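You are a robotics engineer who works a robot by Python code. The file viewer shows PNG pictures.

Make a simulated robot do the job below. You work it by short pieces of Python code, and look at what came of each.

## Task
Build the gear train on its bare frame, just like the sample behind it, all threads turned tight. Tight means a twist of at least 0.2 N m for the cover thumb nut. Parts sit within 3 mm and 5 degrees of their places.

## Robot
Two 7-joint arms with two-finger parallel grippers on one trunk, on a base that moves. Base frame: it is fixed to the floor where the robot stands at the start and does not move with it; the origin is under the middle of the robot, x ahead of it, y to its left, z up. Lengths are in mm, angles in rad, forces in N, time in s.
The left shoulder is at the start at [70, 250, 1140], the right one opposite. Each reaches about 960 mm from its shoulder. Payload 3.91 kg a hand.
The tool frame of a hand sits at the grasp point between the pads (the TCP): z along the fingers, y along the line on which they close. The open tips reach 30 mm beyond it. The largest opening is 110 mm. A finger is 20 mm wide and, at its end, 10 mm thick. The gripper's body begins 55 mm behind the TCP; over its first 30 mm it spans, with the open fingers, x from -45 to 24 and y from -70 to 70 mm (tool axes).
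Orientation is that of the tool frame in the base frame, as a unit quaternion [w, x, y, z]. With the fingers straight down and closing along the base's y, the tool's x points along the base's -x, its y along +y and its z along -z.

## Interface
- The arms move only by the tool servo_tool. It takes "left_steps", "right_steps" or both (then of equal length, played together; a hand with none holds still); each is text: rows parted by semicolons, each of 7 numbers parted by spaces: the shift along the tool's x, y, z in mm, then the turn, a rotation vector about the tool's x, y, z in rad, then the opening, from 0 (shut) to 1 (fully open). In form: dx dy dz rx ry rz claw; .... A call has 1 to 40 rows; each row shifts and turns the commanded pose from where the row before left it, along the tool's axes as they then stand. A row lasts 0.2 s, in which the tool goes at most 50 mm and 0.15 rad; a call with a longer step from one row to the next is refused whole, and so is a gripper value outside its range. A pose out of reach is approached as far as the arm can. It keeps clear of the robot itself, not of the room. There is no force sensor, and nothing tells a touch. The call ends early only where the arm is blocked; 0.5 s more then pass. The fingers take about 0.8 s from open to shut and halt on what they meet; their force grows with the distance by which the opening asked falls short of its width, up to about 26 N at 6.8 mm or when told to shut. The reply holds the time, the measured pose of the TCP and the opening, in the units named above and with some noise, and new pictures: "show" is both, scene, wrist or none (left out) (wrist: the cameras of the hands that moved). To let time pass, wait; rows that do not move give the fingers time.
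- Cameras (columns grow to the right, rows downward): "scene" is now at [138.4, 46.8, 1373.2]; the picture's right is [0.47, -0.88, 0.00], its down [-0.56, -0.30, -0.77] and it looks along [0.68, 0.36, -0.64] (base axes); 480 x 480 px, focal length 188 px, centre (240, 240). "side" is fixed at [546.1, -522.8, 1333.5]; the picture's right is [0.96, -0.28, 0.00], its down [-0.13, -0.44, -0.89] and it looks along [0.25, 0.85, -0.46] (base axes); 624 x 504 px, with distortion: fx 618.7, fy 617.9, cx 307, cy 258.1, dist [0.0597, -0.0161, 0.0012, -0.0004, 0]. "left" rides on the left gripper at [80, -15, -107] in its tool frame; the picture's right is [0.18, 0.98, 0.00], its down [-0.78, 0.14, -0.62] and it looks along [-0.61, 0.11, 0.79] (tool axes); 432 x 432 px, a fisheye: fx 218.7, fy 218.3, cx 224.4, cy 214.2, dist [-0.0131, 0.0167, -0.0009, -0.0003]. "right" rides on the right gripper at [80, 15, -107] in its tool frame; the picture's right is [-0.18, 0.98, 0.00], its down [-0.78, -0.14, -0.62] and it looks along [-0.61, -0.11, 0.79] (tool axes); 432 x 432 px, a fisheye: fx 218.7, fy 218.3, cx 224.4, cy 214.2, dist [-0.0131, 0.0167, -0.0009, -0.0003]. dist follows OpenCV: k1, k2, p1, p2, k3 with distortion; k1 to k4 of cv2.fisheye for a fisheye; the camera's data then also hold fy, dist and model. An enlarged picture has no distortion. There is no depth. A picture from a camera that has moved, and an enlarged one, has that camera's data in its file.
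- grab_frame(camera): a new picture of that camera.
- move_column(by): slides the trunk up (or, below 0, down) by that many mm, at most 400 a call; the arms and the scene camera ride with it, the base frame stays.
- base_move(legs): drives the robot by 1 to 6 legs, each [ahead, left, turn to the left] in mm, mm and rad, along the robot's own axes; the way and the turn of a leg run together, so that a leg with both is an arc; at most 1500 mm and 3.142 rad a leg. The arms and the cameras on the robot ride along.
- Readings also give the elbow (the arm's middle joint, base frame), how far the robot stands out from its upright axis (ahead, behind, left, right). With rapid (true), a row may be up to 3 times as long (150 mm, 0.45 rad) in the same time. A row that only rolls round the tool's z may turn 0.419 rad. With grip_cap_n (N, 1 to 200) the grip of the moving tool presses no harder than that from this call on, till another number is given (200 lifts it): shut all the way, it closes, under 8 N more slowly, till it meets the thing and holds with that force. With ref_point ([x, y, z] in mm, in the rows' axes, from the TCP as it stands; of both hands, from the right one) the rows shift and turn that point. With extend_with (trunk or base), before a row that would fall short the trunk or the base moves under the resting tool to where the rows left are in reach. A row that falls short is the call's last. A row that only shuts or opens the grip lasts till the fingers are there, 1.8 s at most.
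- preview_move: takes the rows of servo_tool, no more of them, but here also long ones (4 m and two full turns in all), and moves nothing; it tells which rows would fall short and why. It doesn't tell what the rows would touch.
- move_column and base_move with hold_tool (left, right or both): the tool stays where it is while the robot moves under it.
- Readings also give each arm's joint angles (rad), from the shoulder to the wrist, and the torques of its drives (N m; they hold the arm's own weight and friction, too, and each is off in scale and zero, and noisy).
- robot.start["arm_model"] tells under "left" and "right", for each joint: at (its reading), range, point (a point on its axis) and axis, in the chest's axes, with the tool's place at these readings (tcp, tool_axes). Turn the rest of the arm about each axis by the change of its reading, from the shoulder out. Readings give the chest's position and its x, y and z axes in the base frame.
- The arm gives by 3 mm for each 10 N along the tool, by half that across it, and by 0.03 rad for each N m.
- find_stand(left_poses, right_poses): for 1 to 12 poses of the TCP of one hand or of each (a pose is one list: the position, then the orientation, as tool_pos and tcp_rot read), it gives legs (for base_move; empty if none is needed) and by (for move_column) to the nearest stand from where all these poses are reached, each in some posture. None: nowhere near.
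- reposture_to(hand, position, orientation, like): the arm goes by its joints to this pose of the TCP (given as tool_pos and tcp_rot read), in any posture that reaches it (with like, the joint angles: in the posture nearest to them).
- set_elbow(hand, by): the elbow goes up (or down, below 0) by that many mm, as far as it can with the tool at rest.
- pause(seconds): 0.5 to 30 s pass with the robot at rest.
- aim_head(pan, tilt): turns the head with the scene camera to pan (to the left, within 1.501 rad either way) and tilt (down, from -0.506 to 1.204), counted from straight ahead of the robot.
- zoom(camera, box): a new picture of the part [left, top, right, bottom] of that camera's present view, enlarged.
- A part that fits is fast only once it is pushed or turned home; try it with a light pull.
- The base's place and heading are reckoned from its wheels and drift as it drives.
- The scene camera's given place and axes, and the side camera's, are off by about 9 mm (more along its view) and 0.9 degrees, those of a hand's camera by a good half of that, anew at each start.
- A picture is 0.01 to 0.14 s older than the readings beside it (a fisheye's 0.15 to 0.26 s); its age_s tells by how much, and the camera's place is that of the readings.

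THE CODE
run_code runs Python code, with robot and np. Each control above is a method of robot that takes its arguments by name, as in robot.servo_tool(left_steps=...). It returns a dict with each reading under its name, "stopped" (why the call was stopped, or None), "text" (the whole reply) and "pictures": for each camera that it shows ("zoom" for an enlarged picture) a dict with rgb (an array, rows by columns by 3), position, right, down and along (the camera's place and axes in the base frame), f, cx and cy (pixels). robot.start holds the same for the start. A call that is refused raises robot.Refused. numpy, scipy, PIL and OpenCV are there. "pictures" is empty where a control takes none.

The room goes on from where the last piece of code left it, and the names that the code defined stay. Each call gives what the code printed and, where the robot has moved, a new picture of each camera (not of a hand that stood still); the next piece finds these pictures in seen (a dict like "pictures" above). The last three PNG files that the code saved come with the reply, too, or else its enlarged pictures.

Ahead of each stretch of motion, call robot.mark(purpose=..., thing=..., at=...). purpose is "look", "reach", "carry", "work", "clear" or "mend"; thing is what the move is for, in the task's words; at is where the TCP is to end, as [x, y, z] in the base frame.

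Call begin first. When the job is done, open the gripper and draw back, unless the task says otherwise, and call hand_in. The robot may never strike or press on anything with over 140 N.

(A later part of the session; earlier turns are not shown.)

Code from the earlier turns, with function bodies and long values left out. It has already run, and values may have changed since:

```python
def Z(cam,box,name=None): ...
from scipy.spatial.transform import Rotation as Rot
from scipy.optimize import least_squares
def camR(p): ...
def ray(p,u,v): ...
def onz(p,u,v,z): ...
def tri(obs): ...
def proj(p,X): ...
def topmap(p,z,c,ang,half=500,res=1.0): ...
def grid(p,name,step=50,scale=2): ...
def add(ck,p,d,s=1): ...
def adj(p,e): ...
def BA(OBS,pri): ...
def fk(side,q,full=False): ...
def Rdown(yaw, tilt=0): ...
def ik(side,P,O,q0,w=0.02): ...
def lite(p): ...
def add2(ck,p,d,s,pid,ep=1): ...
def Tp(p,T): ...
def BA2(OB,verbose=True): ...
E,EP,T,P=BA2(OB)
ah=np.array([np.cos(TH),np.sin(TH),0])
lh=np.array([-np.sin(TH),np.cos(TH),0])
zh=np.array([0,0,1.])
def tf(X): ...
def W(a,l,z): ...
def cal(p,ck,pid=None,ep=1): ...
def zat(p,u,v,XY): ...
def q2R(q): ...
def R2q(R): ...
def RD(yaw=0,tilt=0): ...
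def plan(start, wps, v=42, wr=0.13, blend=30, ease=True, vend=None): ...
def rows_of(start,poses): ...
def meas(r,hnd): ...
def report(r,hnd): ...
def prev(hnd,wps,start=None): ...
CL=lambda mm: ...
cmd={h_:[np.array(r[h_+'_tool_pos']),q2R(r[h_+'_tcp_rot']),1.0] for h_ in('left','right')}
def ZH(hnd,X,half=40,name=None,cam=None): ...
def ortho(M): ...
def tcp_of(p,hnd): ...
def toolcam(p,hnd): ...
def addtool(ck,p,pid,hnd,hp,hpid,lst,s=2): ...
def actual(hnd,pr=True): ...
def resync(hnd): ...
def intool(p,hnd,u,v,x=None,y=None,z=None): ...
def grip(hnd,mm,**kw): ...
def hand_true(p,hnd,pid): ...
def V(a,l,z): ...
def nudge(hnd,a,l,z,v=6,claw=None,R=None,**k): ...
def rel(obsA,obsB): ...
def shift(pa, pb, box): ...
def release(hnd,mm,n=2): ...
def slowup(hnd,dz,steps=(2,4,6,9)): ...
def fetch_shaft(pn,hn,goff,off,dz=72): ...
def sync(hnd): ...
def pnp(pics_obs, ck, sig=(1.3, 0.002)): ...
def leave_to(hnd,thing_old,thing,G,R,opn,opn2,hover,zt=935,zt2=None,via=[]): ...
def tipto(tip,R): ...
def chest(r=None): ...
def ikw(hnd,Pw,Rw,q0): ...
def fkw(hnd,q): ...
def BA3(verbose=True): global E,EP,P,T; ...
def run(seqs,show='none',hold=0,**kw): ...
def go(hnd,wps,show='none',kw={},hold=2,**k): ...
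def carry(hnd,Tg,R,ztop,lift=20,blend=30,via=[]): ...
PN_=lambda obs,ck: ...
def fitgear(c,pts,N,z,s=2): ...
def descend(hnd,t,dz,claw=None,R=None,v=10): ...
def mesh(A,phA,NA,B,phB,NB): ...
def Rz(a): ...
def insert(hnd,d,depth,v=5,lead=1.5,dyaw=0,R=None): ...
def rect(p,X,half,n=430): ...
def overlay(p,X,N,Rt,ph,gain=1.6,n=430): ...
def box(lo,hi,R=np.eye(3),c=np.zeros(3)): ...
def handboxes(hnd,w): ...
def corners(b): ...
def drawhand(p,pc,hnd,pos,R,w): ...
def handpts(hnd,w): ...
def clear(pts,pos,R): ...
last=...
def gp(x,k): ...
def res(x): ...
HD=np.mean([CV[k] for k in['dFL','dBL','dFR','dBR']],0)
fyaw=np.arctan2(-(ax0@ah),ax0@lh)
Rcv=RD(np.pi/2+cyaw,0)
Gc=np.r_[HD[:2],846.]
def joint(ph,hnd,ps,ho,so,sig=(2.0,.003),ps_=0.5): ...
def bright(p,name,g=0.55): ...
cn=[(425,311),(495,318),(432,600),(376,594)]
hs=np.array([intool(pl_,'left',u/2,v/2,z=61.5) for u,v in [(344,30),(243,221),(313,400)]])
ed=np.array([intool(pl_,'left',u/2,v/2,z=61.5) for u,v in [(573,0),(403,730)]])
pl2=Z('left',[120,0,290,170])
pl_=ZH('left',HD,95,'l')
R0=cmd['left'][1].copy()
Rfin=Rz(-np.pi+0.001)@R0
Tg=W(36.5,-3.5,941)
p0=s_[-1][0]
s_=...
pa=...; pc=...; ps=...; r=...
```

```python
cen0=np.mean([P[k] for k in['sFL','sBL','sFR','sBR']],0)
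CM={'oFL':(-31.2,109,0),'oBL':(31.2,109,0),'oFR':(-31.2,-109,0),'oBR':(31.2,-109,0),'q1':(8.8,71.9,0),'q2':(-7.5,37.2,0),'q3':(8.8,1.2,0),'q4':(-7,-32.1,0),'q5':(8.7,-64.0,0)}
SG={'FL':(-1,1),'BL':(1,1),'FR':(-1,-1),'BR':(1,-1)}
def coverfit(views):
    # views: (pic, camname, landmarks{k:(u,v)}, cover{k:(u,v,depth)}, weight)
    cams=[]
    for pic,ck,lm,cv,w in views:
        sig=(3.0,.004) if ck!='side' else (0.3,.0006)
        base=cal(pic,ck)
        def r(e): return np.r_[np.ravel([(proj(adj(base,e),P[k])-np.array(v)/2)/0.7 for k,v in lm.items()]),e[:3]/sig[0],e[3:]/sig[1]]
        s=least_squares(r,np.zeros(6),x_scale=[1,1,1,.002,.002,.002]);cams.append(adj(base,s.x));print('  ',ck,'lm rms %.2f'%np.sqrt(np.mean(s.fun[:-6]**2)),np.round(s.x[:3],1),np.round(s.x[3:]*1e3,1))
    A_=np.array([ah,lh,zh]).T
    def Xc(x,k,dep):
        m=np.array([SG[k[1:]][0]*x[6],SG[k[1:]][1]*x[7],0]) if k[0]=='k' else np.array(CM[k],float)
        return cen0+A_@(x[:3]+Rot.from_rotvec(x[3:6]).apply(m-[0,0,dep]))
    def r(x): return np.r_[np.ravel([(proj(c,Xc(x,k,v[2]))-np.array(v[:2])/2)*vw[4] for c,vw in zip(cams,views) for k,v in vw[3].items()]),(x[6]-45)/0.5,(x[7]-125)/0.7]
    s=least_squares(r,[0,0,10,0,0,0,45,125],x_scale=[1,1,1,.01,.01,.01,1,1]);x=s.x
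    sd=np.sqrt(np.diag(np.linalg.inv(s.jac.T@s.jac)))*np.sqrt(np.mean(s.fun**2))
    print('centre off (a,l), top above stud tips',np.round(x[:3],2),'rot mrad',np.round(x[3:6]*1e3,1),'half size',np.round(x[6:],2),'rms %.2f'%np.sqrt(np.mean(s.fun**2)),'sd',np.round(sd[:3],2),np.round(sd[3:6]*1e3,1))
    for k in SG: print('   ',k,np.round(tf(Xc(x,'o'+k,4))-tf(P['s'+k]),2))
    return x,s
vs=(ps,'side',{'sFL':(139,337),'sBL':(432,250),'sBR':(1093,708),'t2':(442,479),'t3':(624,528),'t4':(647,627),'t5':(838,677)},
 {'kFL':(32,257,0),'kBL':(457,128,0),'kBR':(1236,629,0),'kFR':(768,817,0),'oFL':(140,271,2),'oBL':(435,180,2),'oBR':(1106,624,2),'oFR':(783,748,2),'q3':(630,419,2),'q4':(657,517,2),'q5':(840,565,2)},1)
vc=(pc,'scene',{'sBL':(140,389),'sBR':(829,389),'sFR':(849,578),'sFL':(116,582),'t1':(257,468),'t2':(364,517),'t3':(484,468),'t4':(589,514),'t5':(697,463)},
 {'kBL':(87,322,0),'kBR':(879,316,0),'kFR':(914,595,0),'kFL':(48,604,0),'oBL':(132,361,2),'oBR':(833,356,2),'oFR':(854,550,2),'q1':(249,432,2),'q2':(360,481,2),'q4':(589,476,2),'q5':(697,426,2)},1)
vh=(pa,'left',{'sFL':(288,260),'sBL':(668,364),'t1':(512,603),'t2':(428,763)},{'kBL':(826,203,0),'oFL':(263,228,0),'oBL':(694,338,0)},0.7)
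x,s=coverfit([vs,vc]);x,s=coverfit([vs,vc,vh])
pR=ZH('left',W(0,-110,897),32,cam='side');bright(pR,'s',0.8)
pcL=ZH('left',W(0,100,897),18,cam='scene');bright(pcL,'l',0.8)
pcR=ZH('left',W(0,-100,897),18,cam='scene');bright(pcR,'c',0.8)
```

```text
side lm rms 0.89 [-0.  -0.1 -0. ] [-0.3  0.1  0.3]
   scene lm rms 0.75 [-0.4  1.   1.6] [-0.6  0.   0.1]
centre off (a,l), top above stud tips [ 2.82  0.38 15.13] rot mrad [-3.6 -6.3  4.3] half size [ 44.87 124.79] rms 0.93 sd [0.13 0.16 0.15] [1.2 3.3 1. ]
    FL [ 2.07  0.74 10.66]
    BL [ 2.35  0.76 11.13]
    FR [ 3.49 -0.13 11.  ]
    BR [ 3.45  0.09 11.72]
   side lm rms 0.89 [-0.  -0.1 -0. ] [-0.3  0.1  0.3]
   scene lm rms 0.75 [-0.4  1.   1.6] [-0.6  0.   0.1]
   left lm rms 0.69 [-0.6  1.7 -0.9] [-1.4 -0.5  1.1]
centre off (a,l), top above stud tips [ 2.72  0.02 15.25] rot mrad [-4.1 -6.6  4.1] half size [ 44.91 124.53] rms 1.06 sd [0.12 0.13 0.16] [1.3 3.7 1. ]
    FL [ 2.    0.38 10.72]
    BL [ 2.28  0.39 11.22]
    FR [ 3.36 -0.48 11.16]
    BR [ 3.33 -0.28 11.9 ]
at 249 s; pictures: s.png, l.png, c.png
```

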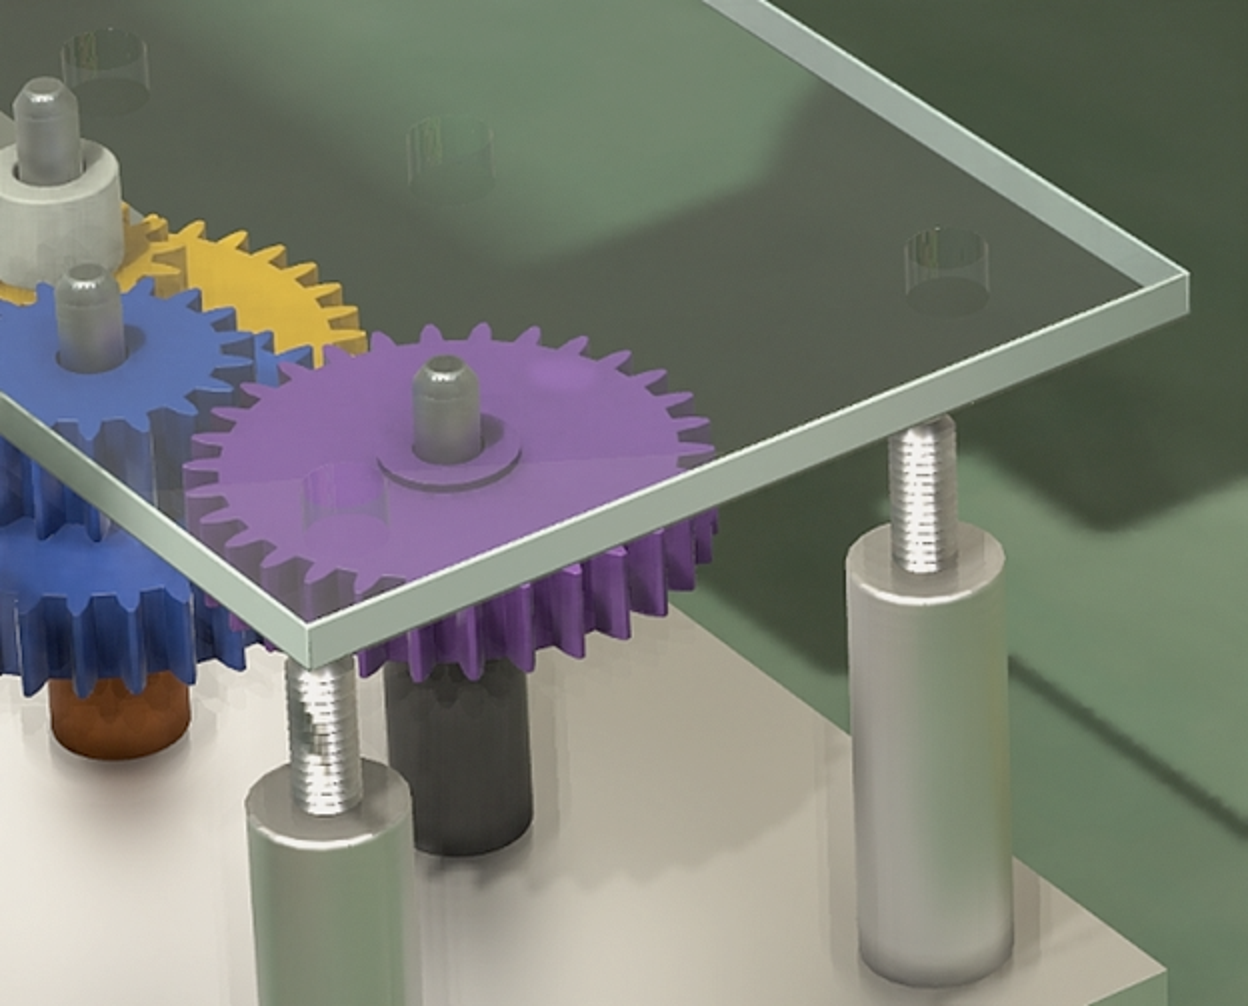

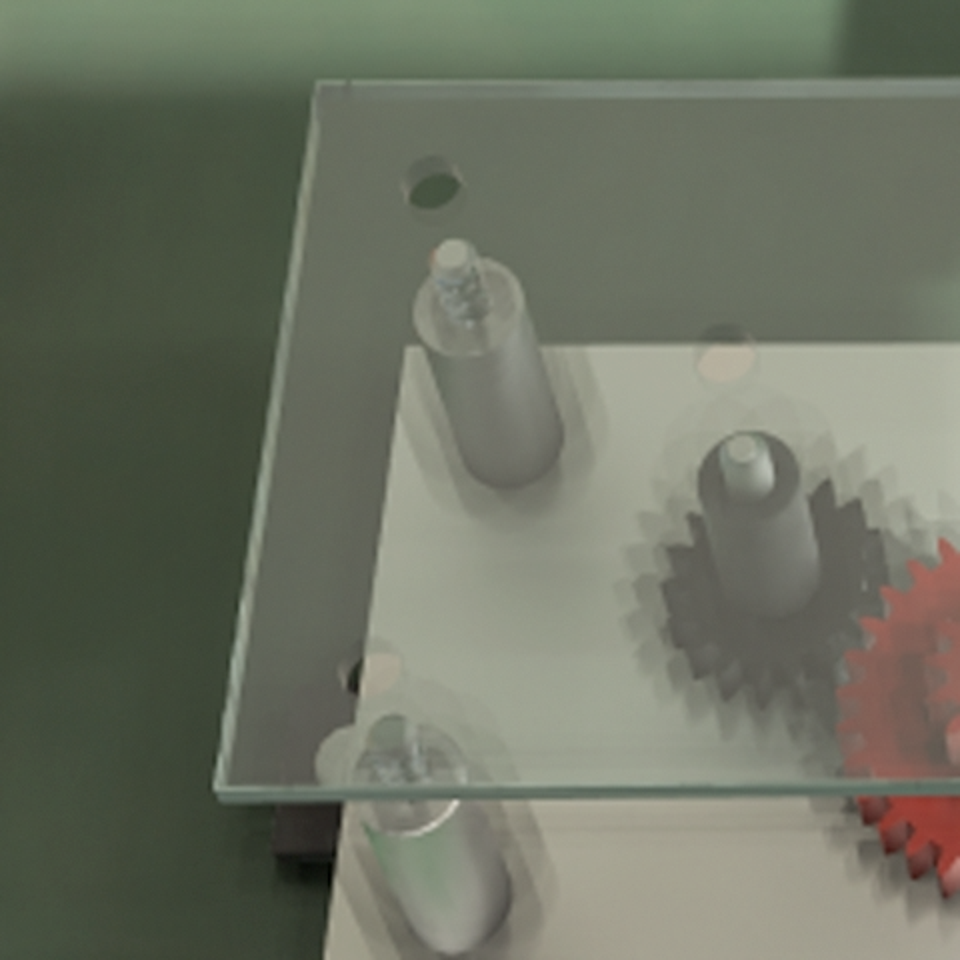

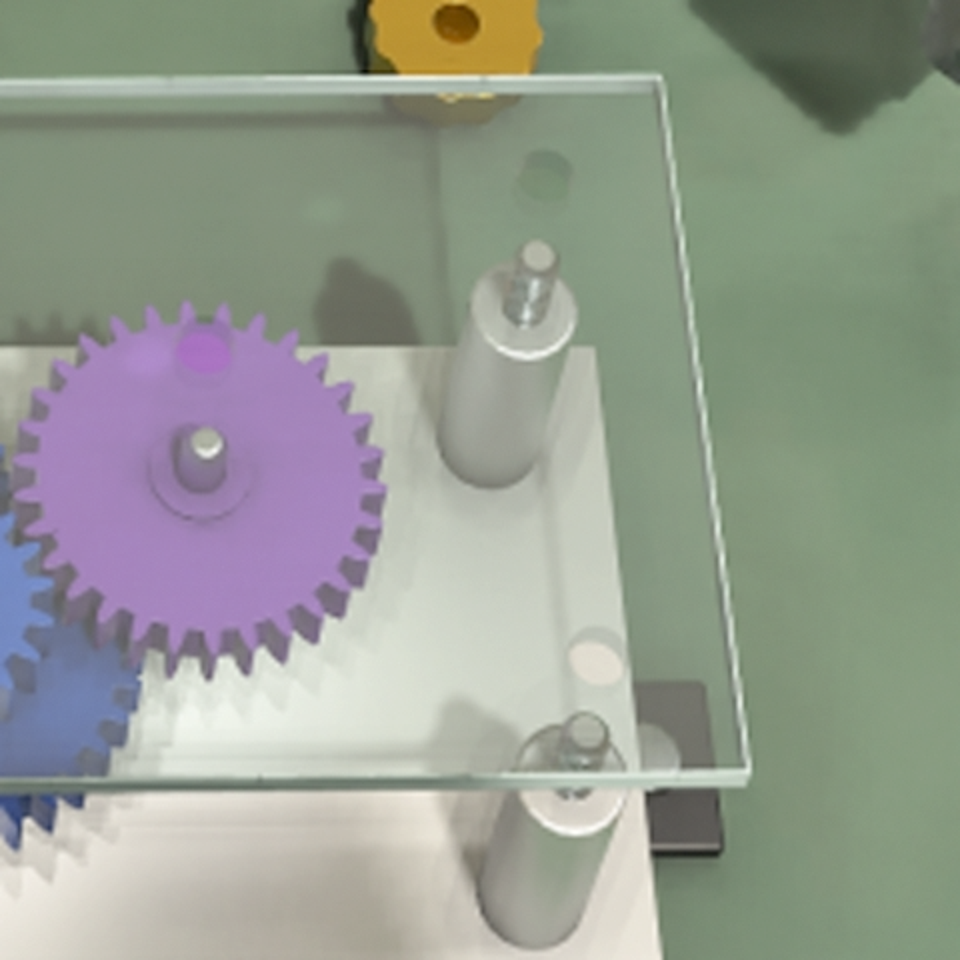

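```python
A_=np.array([ah,lh,zh]).T
def covermove(x,gap_to,v=4,dfix=(0,0),rot=True):
    c=cmd['left'];cc=cen0+A_@x[:3]
    dR=Rot.from_rotvec(-A_@(x[3:6]-[0,0,fyaw])).as_matrix() if rot else np.eye(3)
    newc=cen0+A_@np.array([dfix[0],dfix[1],gap_to+4])
    return (newc+dR@(c[0]-cc),dR@c[1],0)
x=np.array([2.77,0.2,15.2,-0.0035,-0.005,0.0042])
w_=covermove(x,2.5);print(tf(w_[0]))
r=go('left',[(w_[0]+[0,0,4],w_[1],0),w_],v=4,blend=2)
def coverpics():
    global ps,pa,pc
    ps=ZH('left',P['t3']+[0,0,-5],60,cam='side');bright(ps,'s',0.8)
    pa=ZH('left',W(0,100,894),75);bright(pa,'l',0.8)
    pc=ZH('left',W(0,0,890),44,cam='scene');bright(pc,'c',0.8)
coverpics()
```

```text
[ 35.59  -2.46 931.49]
left t 250.0 stop None meas [ 35.34  -3.55 930.3 ] cmd [ 35.59  -2.46 931.49] rot err mrad [ 0.64  3.88 -4.45] w 13.5
   q [ 1.28  0.36 -1.68  2.    1.24 -1.49  0.1 ] tau [22.11 -2.42  5.28  5.16  0.11 -0.11  0.12] elbow [  49.65  366.02 1154.5 ]
at 250 s; pictures: scene, left, side, s.png, l.png, c.png
```

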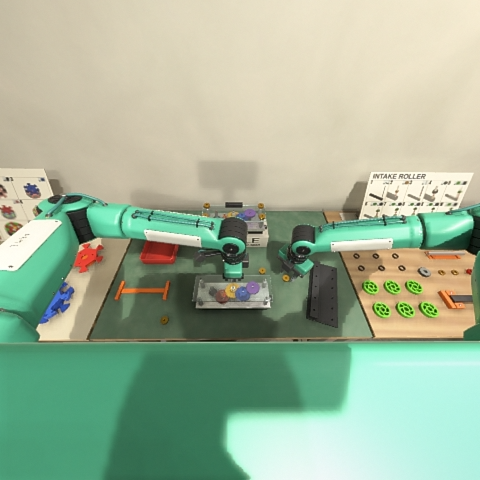

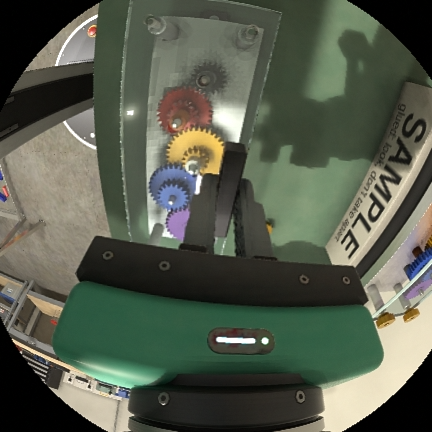

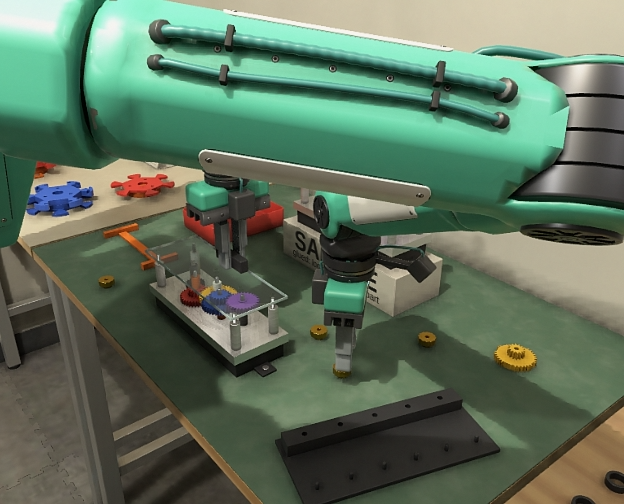

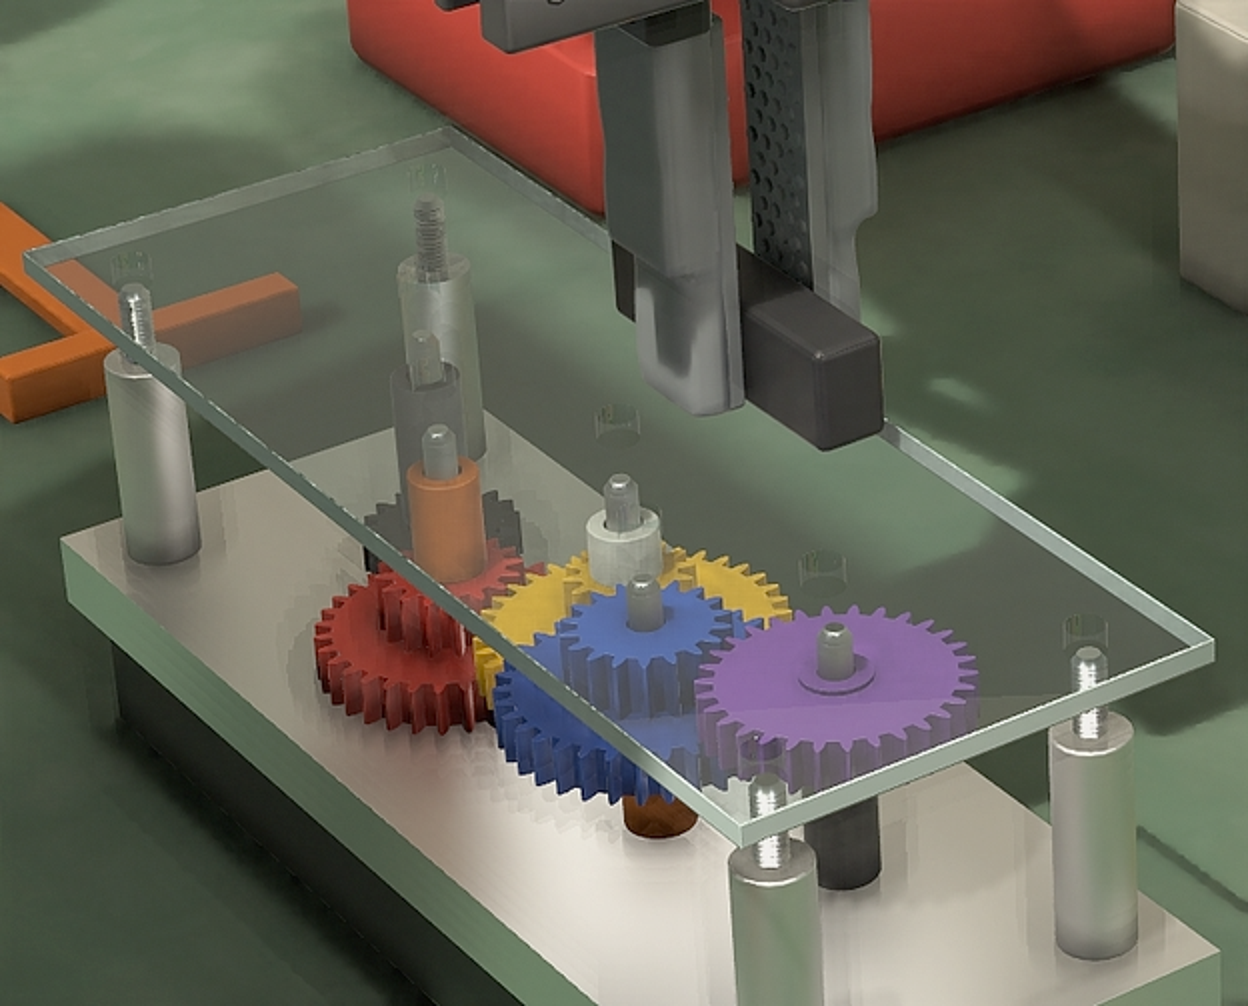

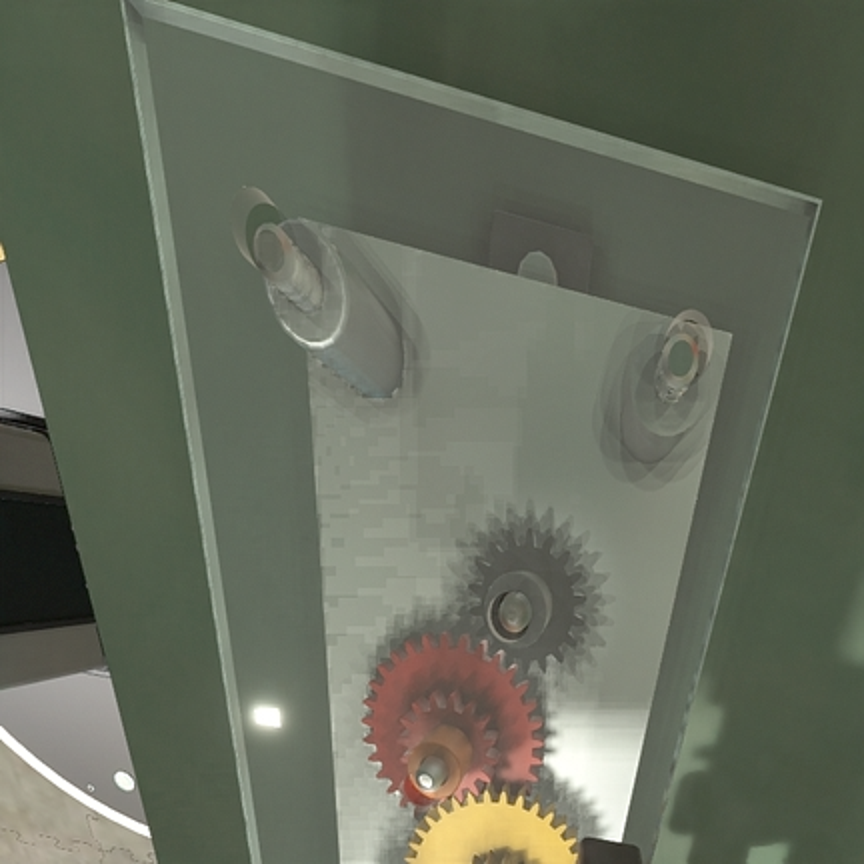

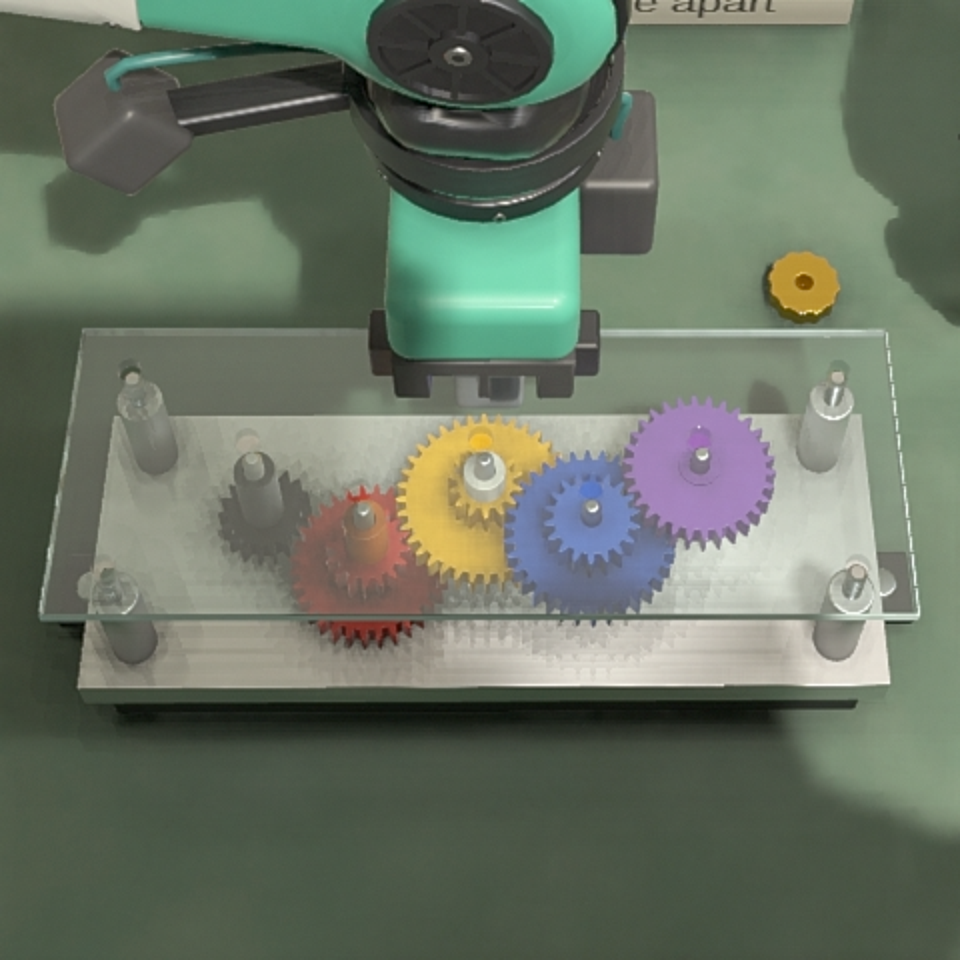

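```python
vs=(ps,'side',{'sFL':(134,288),'sBL':(428,201),'sBR':(1089,653),'sFR':(767,781),'t2':(438,430),'t3':(620,479),'t4':(643,577),'t5':(833,627)},
 {'kFL':(24,252,0),'kBL':(450,126,0),'kBR':(1214,642,0),'kFR':(743,828,0),'oFL':(131,267,2),'oBL':(427,180,2),'oBR':(1085,634,2),'oFR':(761,753,2),'q3':(617,422,2),'q5':(823,570,2)},1)
vc=(pc,'scene',{'sBL':(132,377),'sBR':(838,377),'sFR':(857,572),'sFL':(107,574),'t1':(252,458),'t2':(362,508),'t3':(485,458),'t4':(592,505),'t5':(702,453)},
 {'kBL':(82,329,0),'kBR':(886,330,0),'kFR':(920,615,0),'kFL':(40,615,0),'oBL':(129,371,2),'oBR':(839,370,2),'q1':(247,442,2),'q3':(482,440,2),'q4':(591,489,2),'q5':(700,438,2)},1)
vh=(pa,'left',{'sFL':(269,246),'sBL':(682,356),'t1':(512,611),'t2':(426,780)},{'kBL':(823,201,0),'oFL':(257,226,0),'oBL':(690,337,0)},0.7)
x,s=coverfit([vs,vc,vh])
```

```text
side lm rms 0.73 [-0.   0.  -0.1] [-0.1  0.  -0.2]
   scene lm rms 0.75 [-0.3  1.   2.2] [-0.5  0.5  1.2]
   left lm rms 0.89 [ 0.  -1.8 -2.4] [-0.6 -2.9  1.7]
centre off (a,l), top above stud tips [0.04 0.34 5.55] rot mrad [-3.1  3.2 -4.7] half size [ 44.94 124.78] rms 1.12 sd [0.13 0.14 0.17] [1.4 3.9 1.1]
    FL [0.24 0.98 1.43]
    BL [0.52 0.44 1.31]
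    FR [-0.31  0.12  1.65]
    BR [-0.35 -0.23  1.79]
at 250 s; pictures: none, as the robot has not moved
```

```python
c=cmd['left'];p0=c[0].copy();Rn=Rz(0.002)@c[1]
r=go('left',[(p0+V(0,-0.2,-2),Rn,0),(p0+V(0,-0.2,-12),Rn,0)],v=2.5,blend=1)
coverpics()
```

```text
left t 252.1 stop None meas [ 34.72  -2.66 918.9 ] cmd [ 35.59  -2.66 919.49] rot err mrad [1.76 2.22 2.41] w 13.5
   q [ 1.27  0.35 -1.7   1.99  1.22 -1.48  0.1 ] tau [20.81 -2.02  4.89  5.58  0.45  0.01  0.25] elbow [  49.69  365.03 1153.8 ]
at 252 s; pictures: scene, left, side, s.png, l.png, c.png
```

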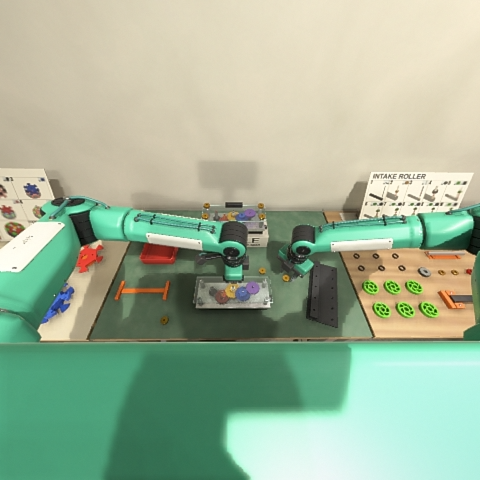

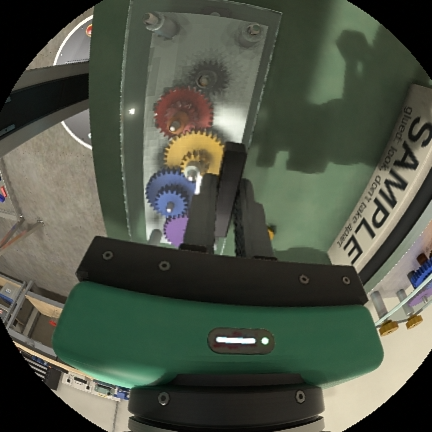

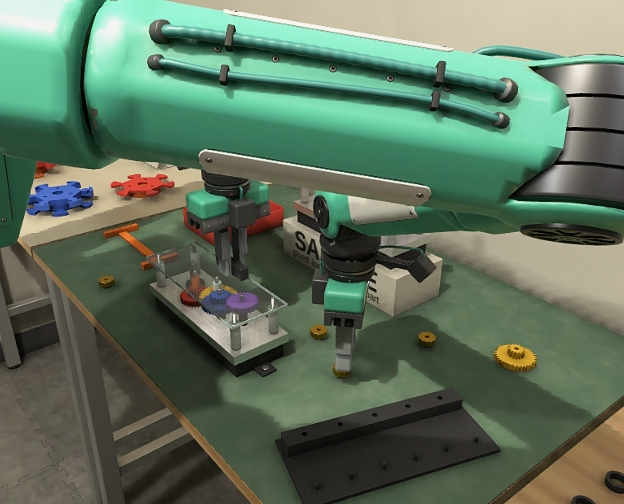

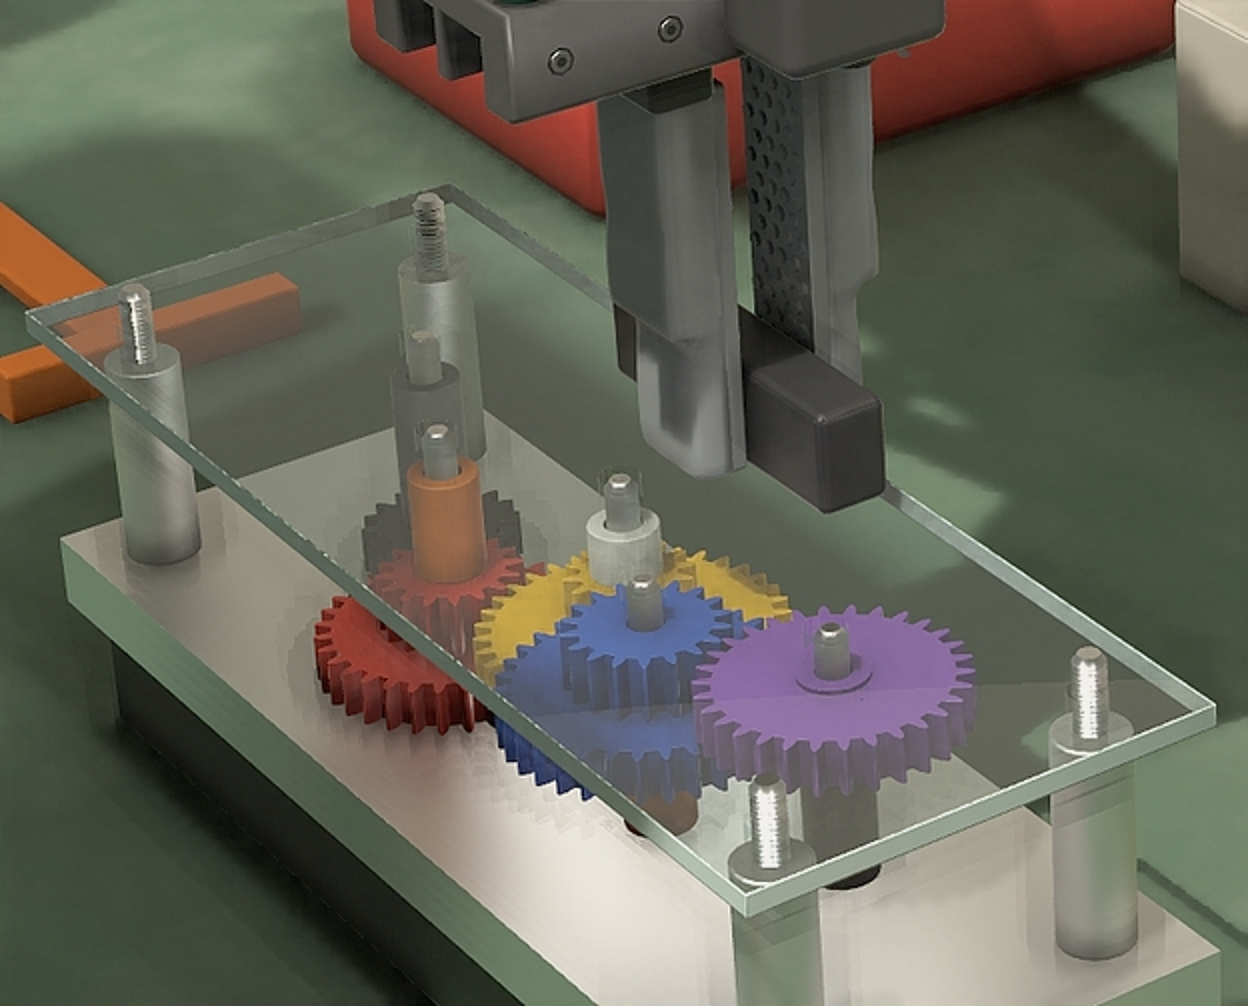

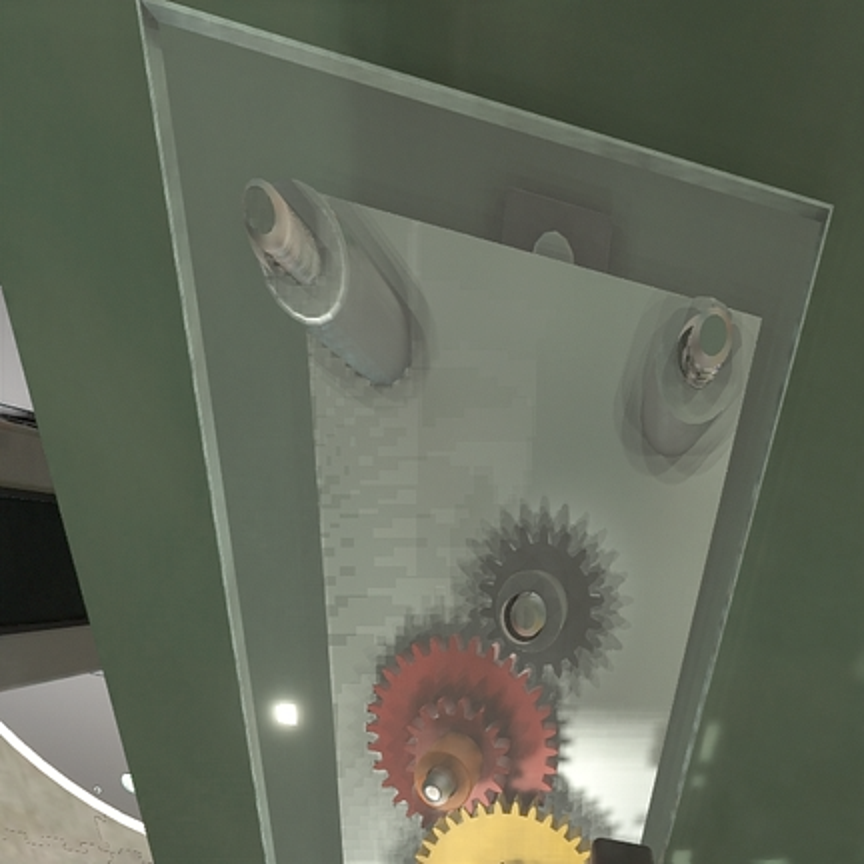

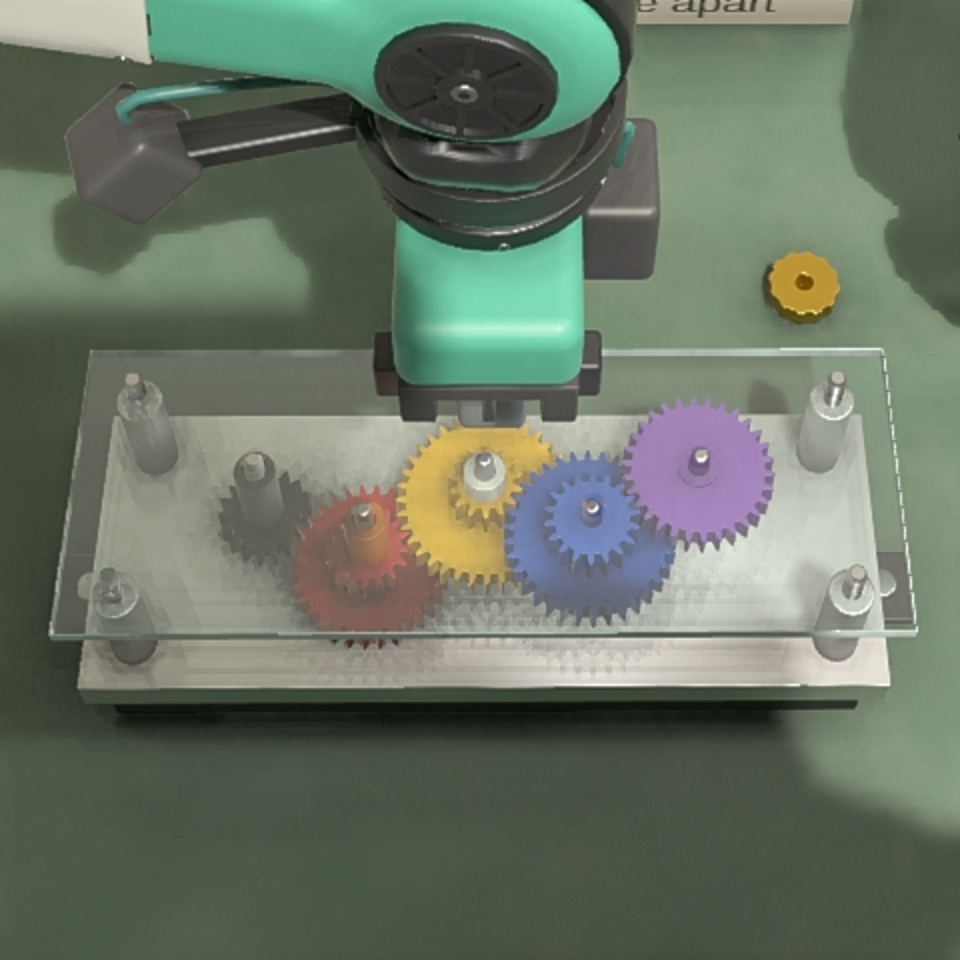

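```python
r=nudge('left',0.3,0,-5.9,v=2.5)
coverpics()
cs=cal(ps,'side')
for k in SG: print(k,np.round(2*proj(cs,np.r_[(cen0+V(SG[k][0]*44.9,SG[k][1]*124.8,0))[:2],882.6])))
```

```text
left t 253.4 stop None meas [ 33.1   -4.06 915.7 ] cmd [ 35.89  -2.66 913.59] rot err mrad [0.1  1.09 2.41] w 13.5
   q [ 1.26  0.35 -1.7   1.98  1.21 -1.48  0.1 ] tau [19.72 -1.75  3.23  4.43  0.13  0.04  0.19] elbow [  50.23  365.57 1151.  ]
FL [ 32. 332.]
BL [454. 202.]
FR [752. 918.]
BR [1218.  727.]
at 253 s; pictures: scene, left, side, s.png, l.png, c.png
```

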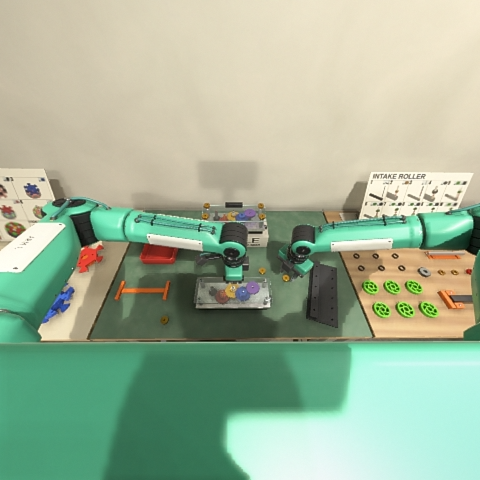

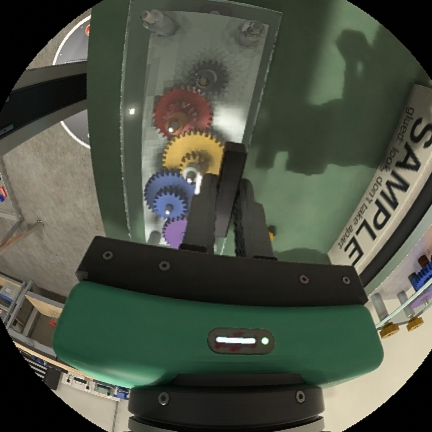

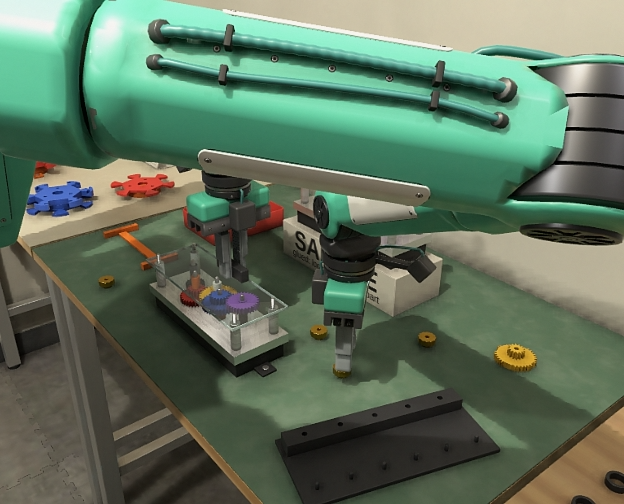

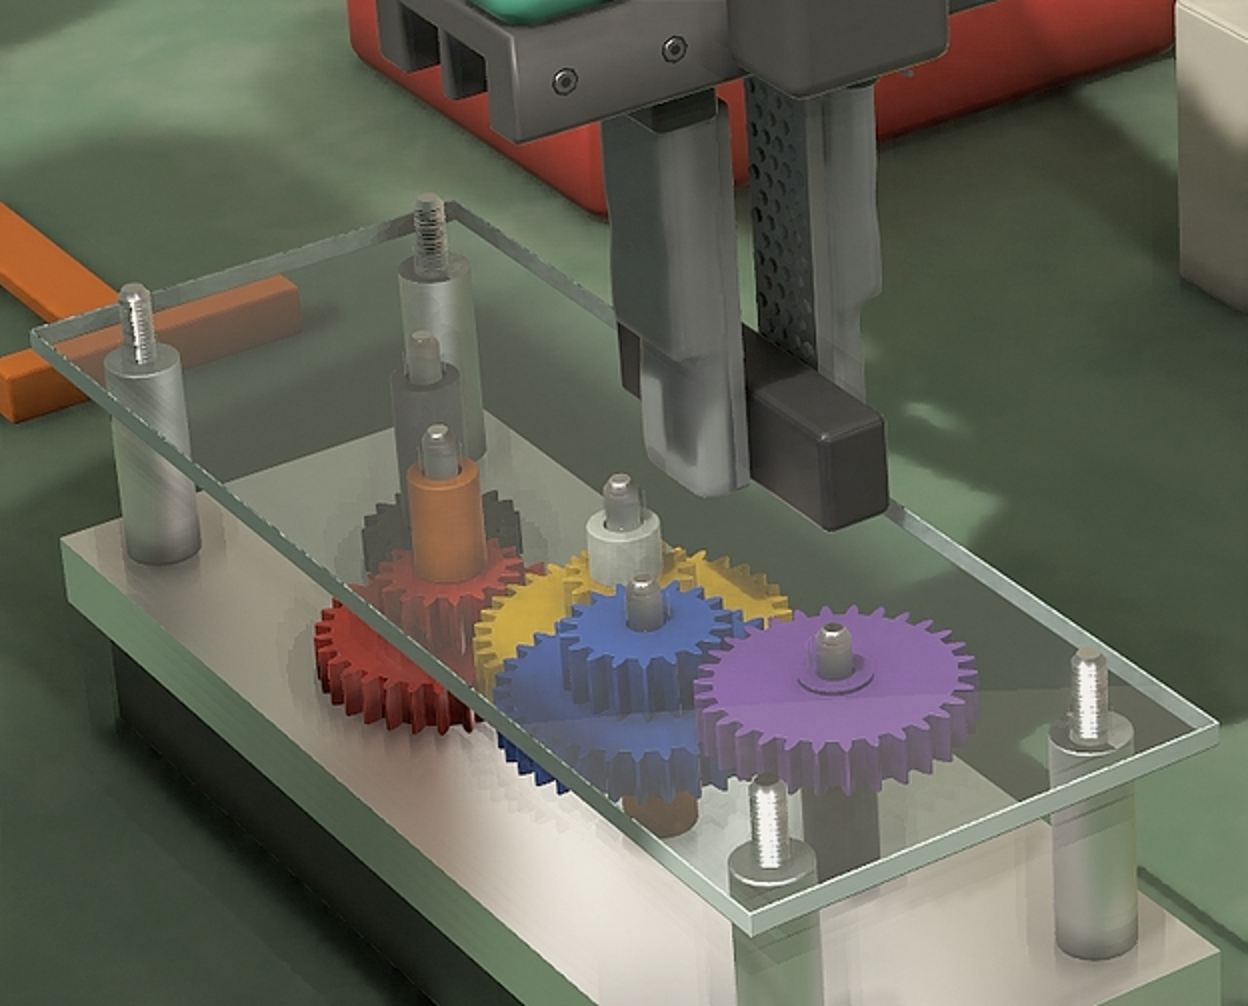

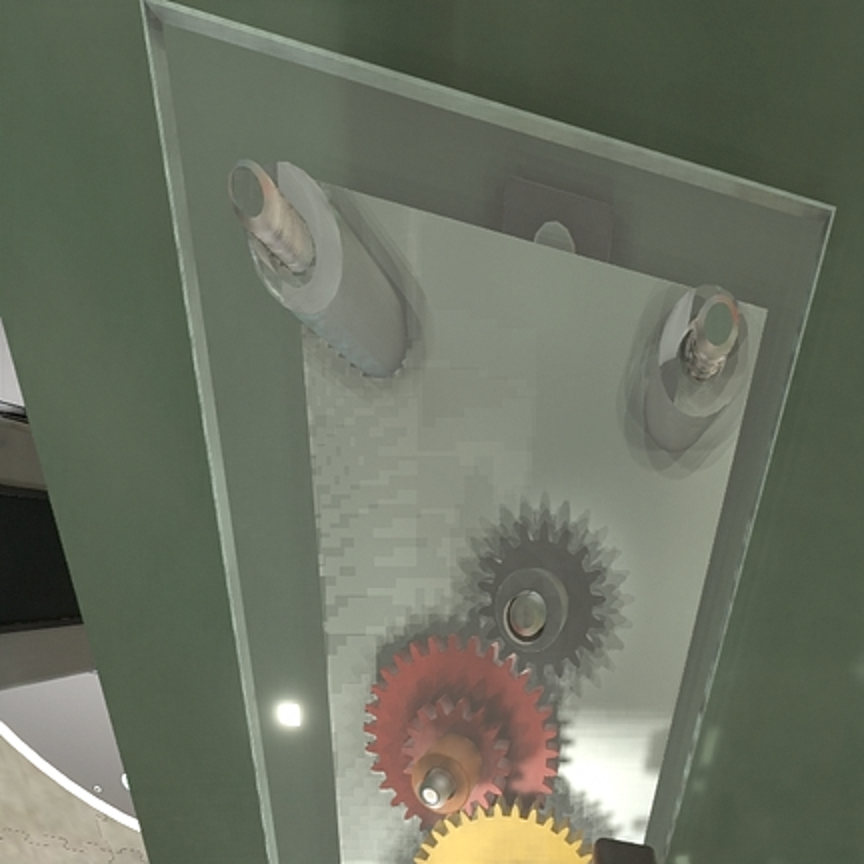

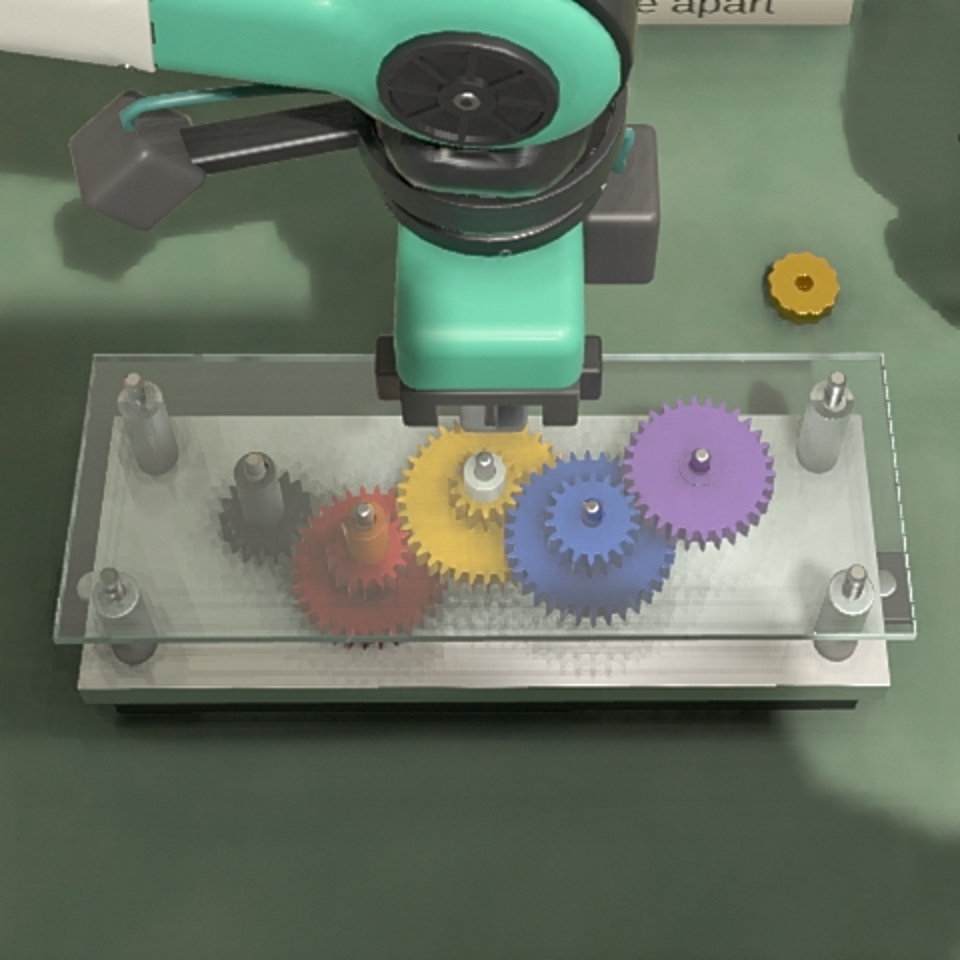

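```python
P['nL']=W(-74.8,229.2,812.3)
GL=np.r_[P['nL'][:2],832];yL=0.3
c=cmd['left']
wps=[(np.r_[c[0][:2],965],c[1],CL(26)),(W(-20,120,955),RD(-0.6,0),CL(36)),(W(-72,222,915),RD(yL,0),CL(42)),(GL+[0,0,25],RD(yL,0),CL(42))]
pl=plan(c,wps+[(GL,RD(yL,0),CL(40))]);print(len(pl))
print(robot.preview_move(left_steps=rows_of(c,pl))['text'])
q=np.array(last['left_joint angles'])
for p_,R_,_ in pl[::3]+[pl[-1]]+[(P['sFL']+[0,0,30],RD(1.2,0),0),(P['sBL']+[0,0,30],RD(1.2,0),0)]:
    q,er=ikw('left',p_,R_,q);print(np.round(tf(p_)),np.round(q,2),round(er,2))
print(last['chest position'])
```

```text
20
every row is in reach
[ 36.  -3. 930.] [ 1.28  0.36 -1.68  1.99  1.23 -1.49  0.09] 0.0
[ 22.  29. 962.] [ 1.3   0.45 -1.63  2.11  1.27 -1.54  0.35] 0.0
[ -1.  78. 958.] [ 1.24  0.59 -1.61  2.23  1.22 -1.56  0.72] 0.0
[-23. 126. 953.] [ 1.18  0.74 -1.59  2.34  1.17 -1.57  1.06] 0.0
[-45. 170. 935.] [ 1.09  0.88 -1.58  2.41  1.08 -1.54  1.38] 0.0
[-68. 214. 918.] [ 0.99  1.04 -1.57  2.46  1.   -1.49  1.68] 0.0
[-75. 229. 842.] [ 0.86  1.05 -1.65  2.34  0.82 -1.35  1.7 ] 0.0
[-75. 229. 832.] [ 0.85  1.04 -1.66  2.32  0.8  -1.33  1.7 ] 0.0
[-30. 107. 924.] [ 0.9   0.67 -1.39  2.3   1.01 -1.72  2.75] 0.0
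[ 32. 107. 924.] [ 0.95  0.65 -1.35  2.15  1.07 -1.68  2.62] 0.0
[290.0, 137.1, 1269.1]
at 253 s; pictures: scene, side
```

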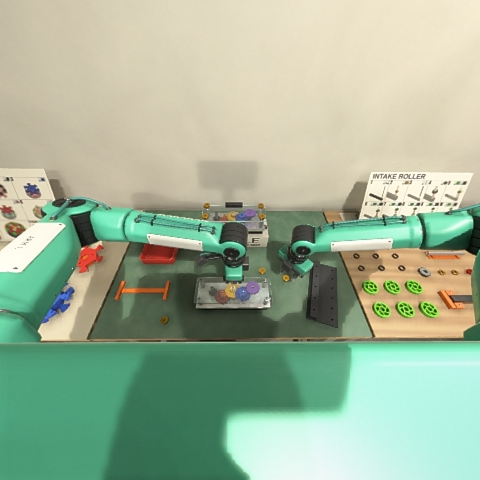

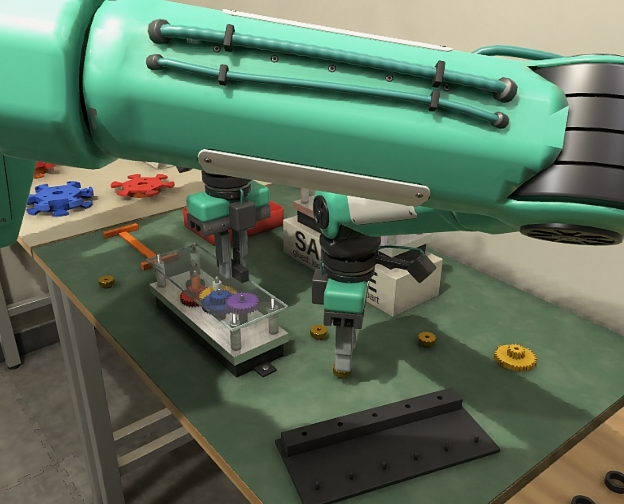

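```python
robot.mark(purpose='clear',thing='cover',at=list(np.r_[cmd['left'][0][:2],960]))
grip('left',26)
robot.mark(purpose='reach',thing='cover thumb nut',at=list(GL))
r=go('left',wps,blend=25)
sync('left');sync('right')
ph=ZH('right',P['nC'],55,'h');ps=ZH('right',P['t3']+[0,0,-5],60,'s',cam='side');pl_=ZH('left',P['nL'],55,'l')
```

```text
left t 254.0 stop None meas [ 32.87  -4.08 915.5 ] cmd [ 35.89  -2.66 913.59] rot err mrad [-1.02  2.75  2.41] w 25.5
   q [ 1.26  0.35 -1.7   1.98  1.21 -1.48  0.1 ] tau [18.61 -1.18  2.78  3.92 -0.02 -0.02  0.08] elbow [  50.23  365.57 1151.  ]
left t 259.1 stop None meas [-74.33 227.36 856.1 ] cmd [-74.8 229.2 857. ] rot err mrad [-1.77  6.08 -0.88] w 41.6
   q [ 0.87  1.04 -1.63  2.37  0.84 -1.39  1.72] tau [12.04  4.73  1.56  7.49  0.12 -0.13  0.15] elbow [-145.68  581.72 1128.1 ]
  sync [ 1.47 -1.88 -0.62] [ 0.16  5.93 -0.18] diff [-1.99  0.08 -0.56]
  sync [-1.74  1.47 -0.91] [ 1.16  0.23 -0.28] diff [-0.74 -1.29  0.61]
at 259 s; pictures: scene, left, side, h.png, s.png, l.png
```

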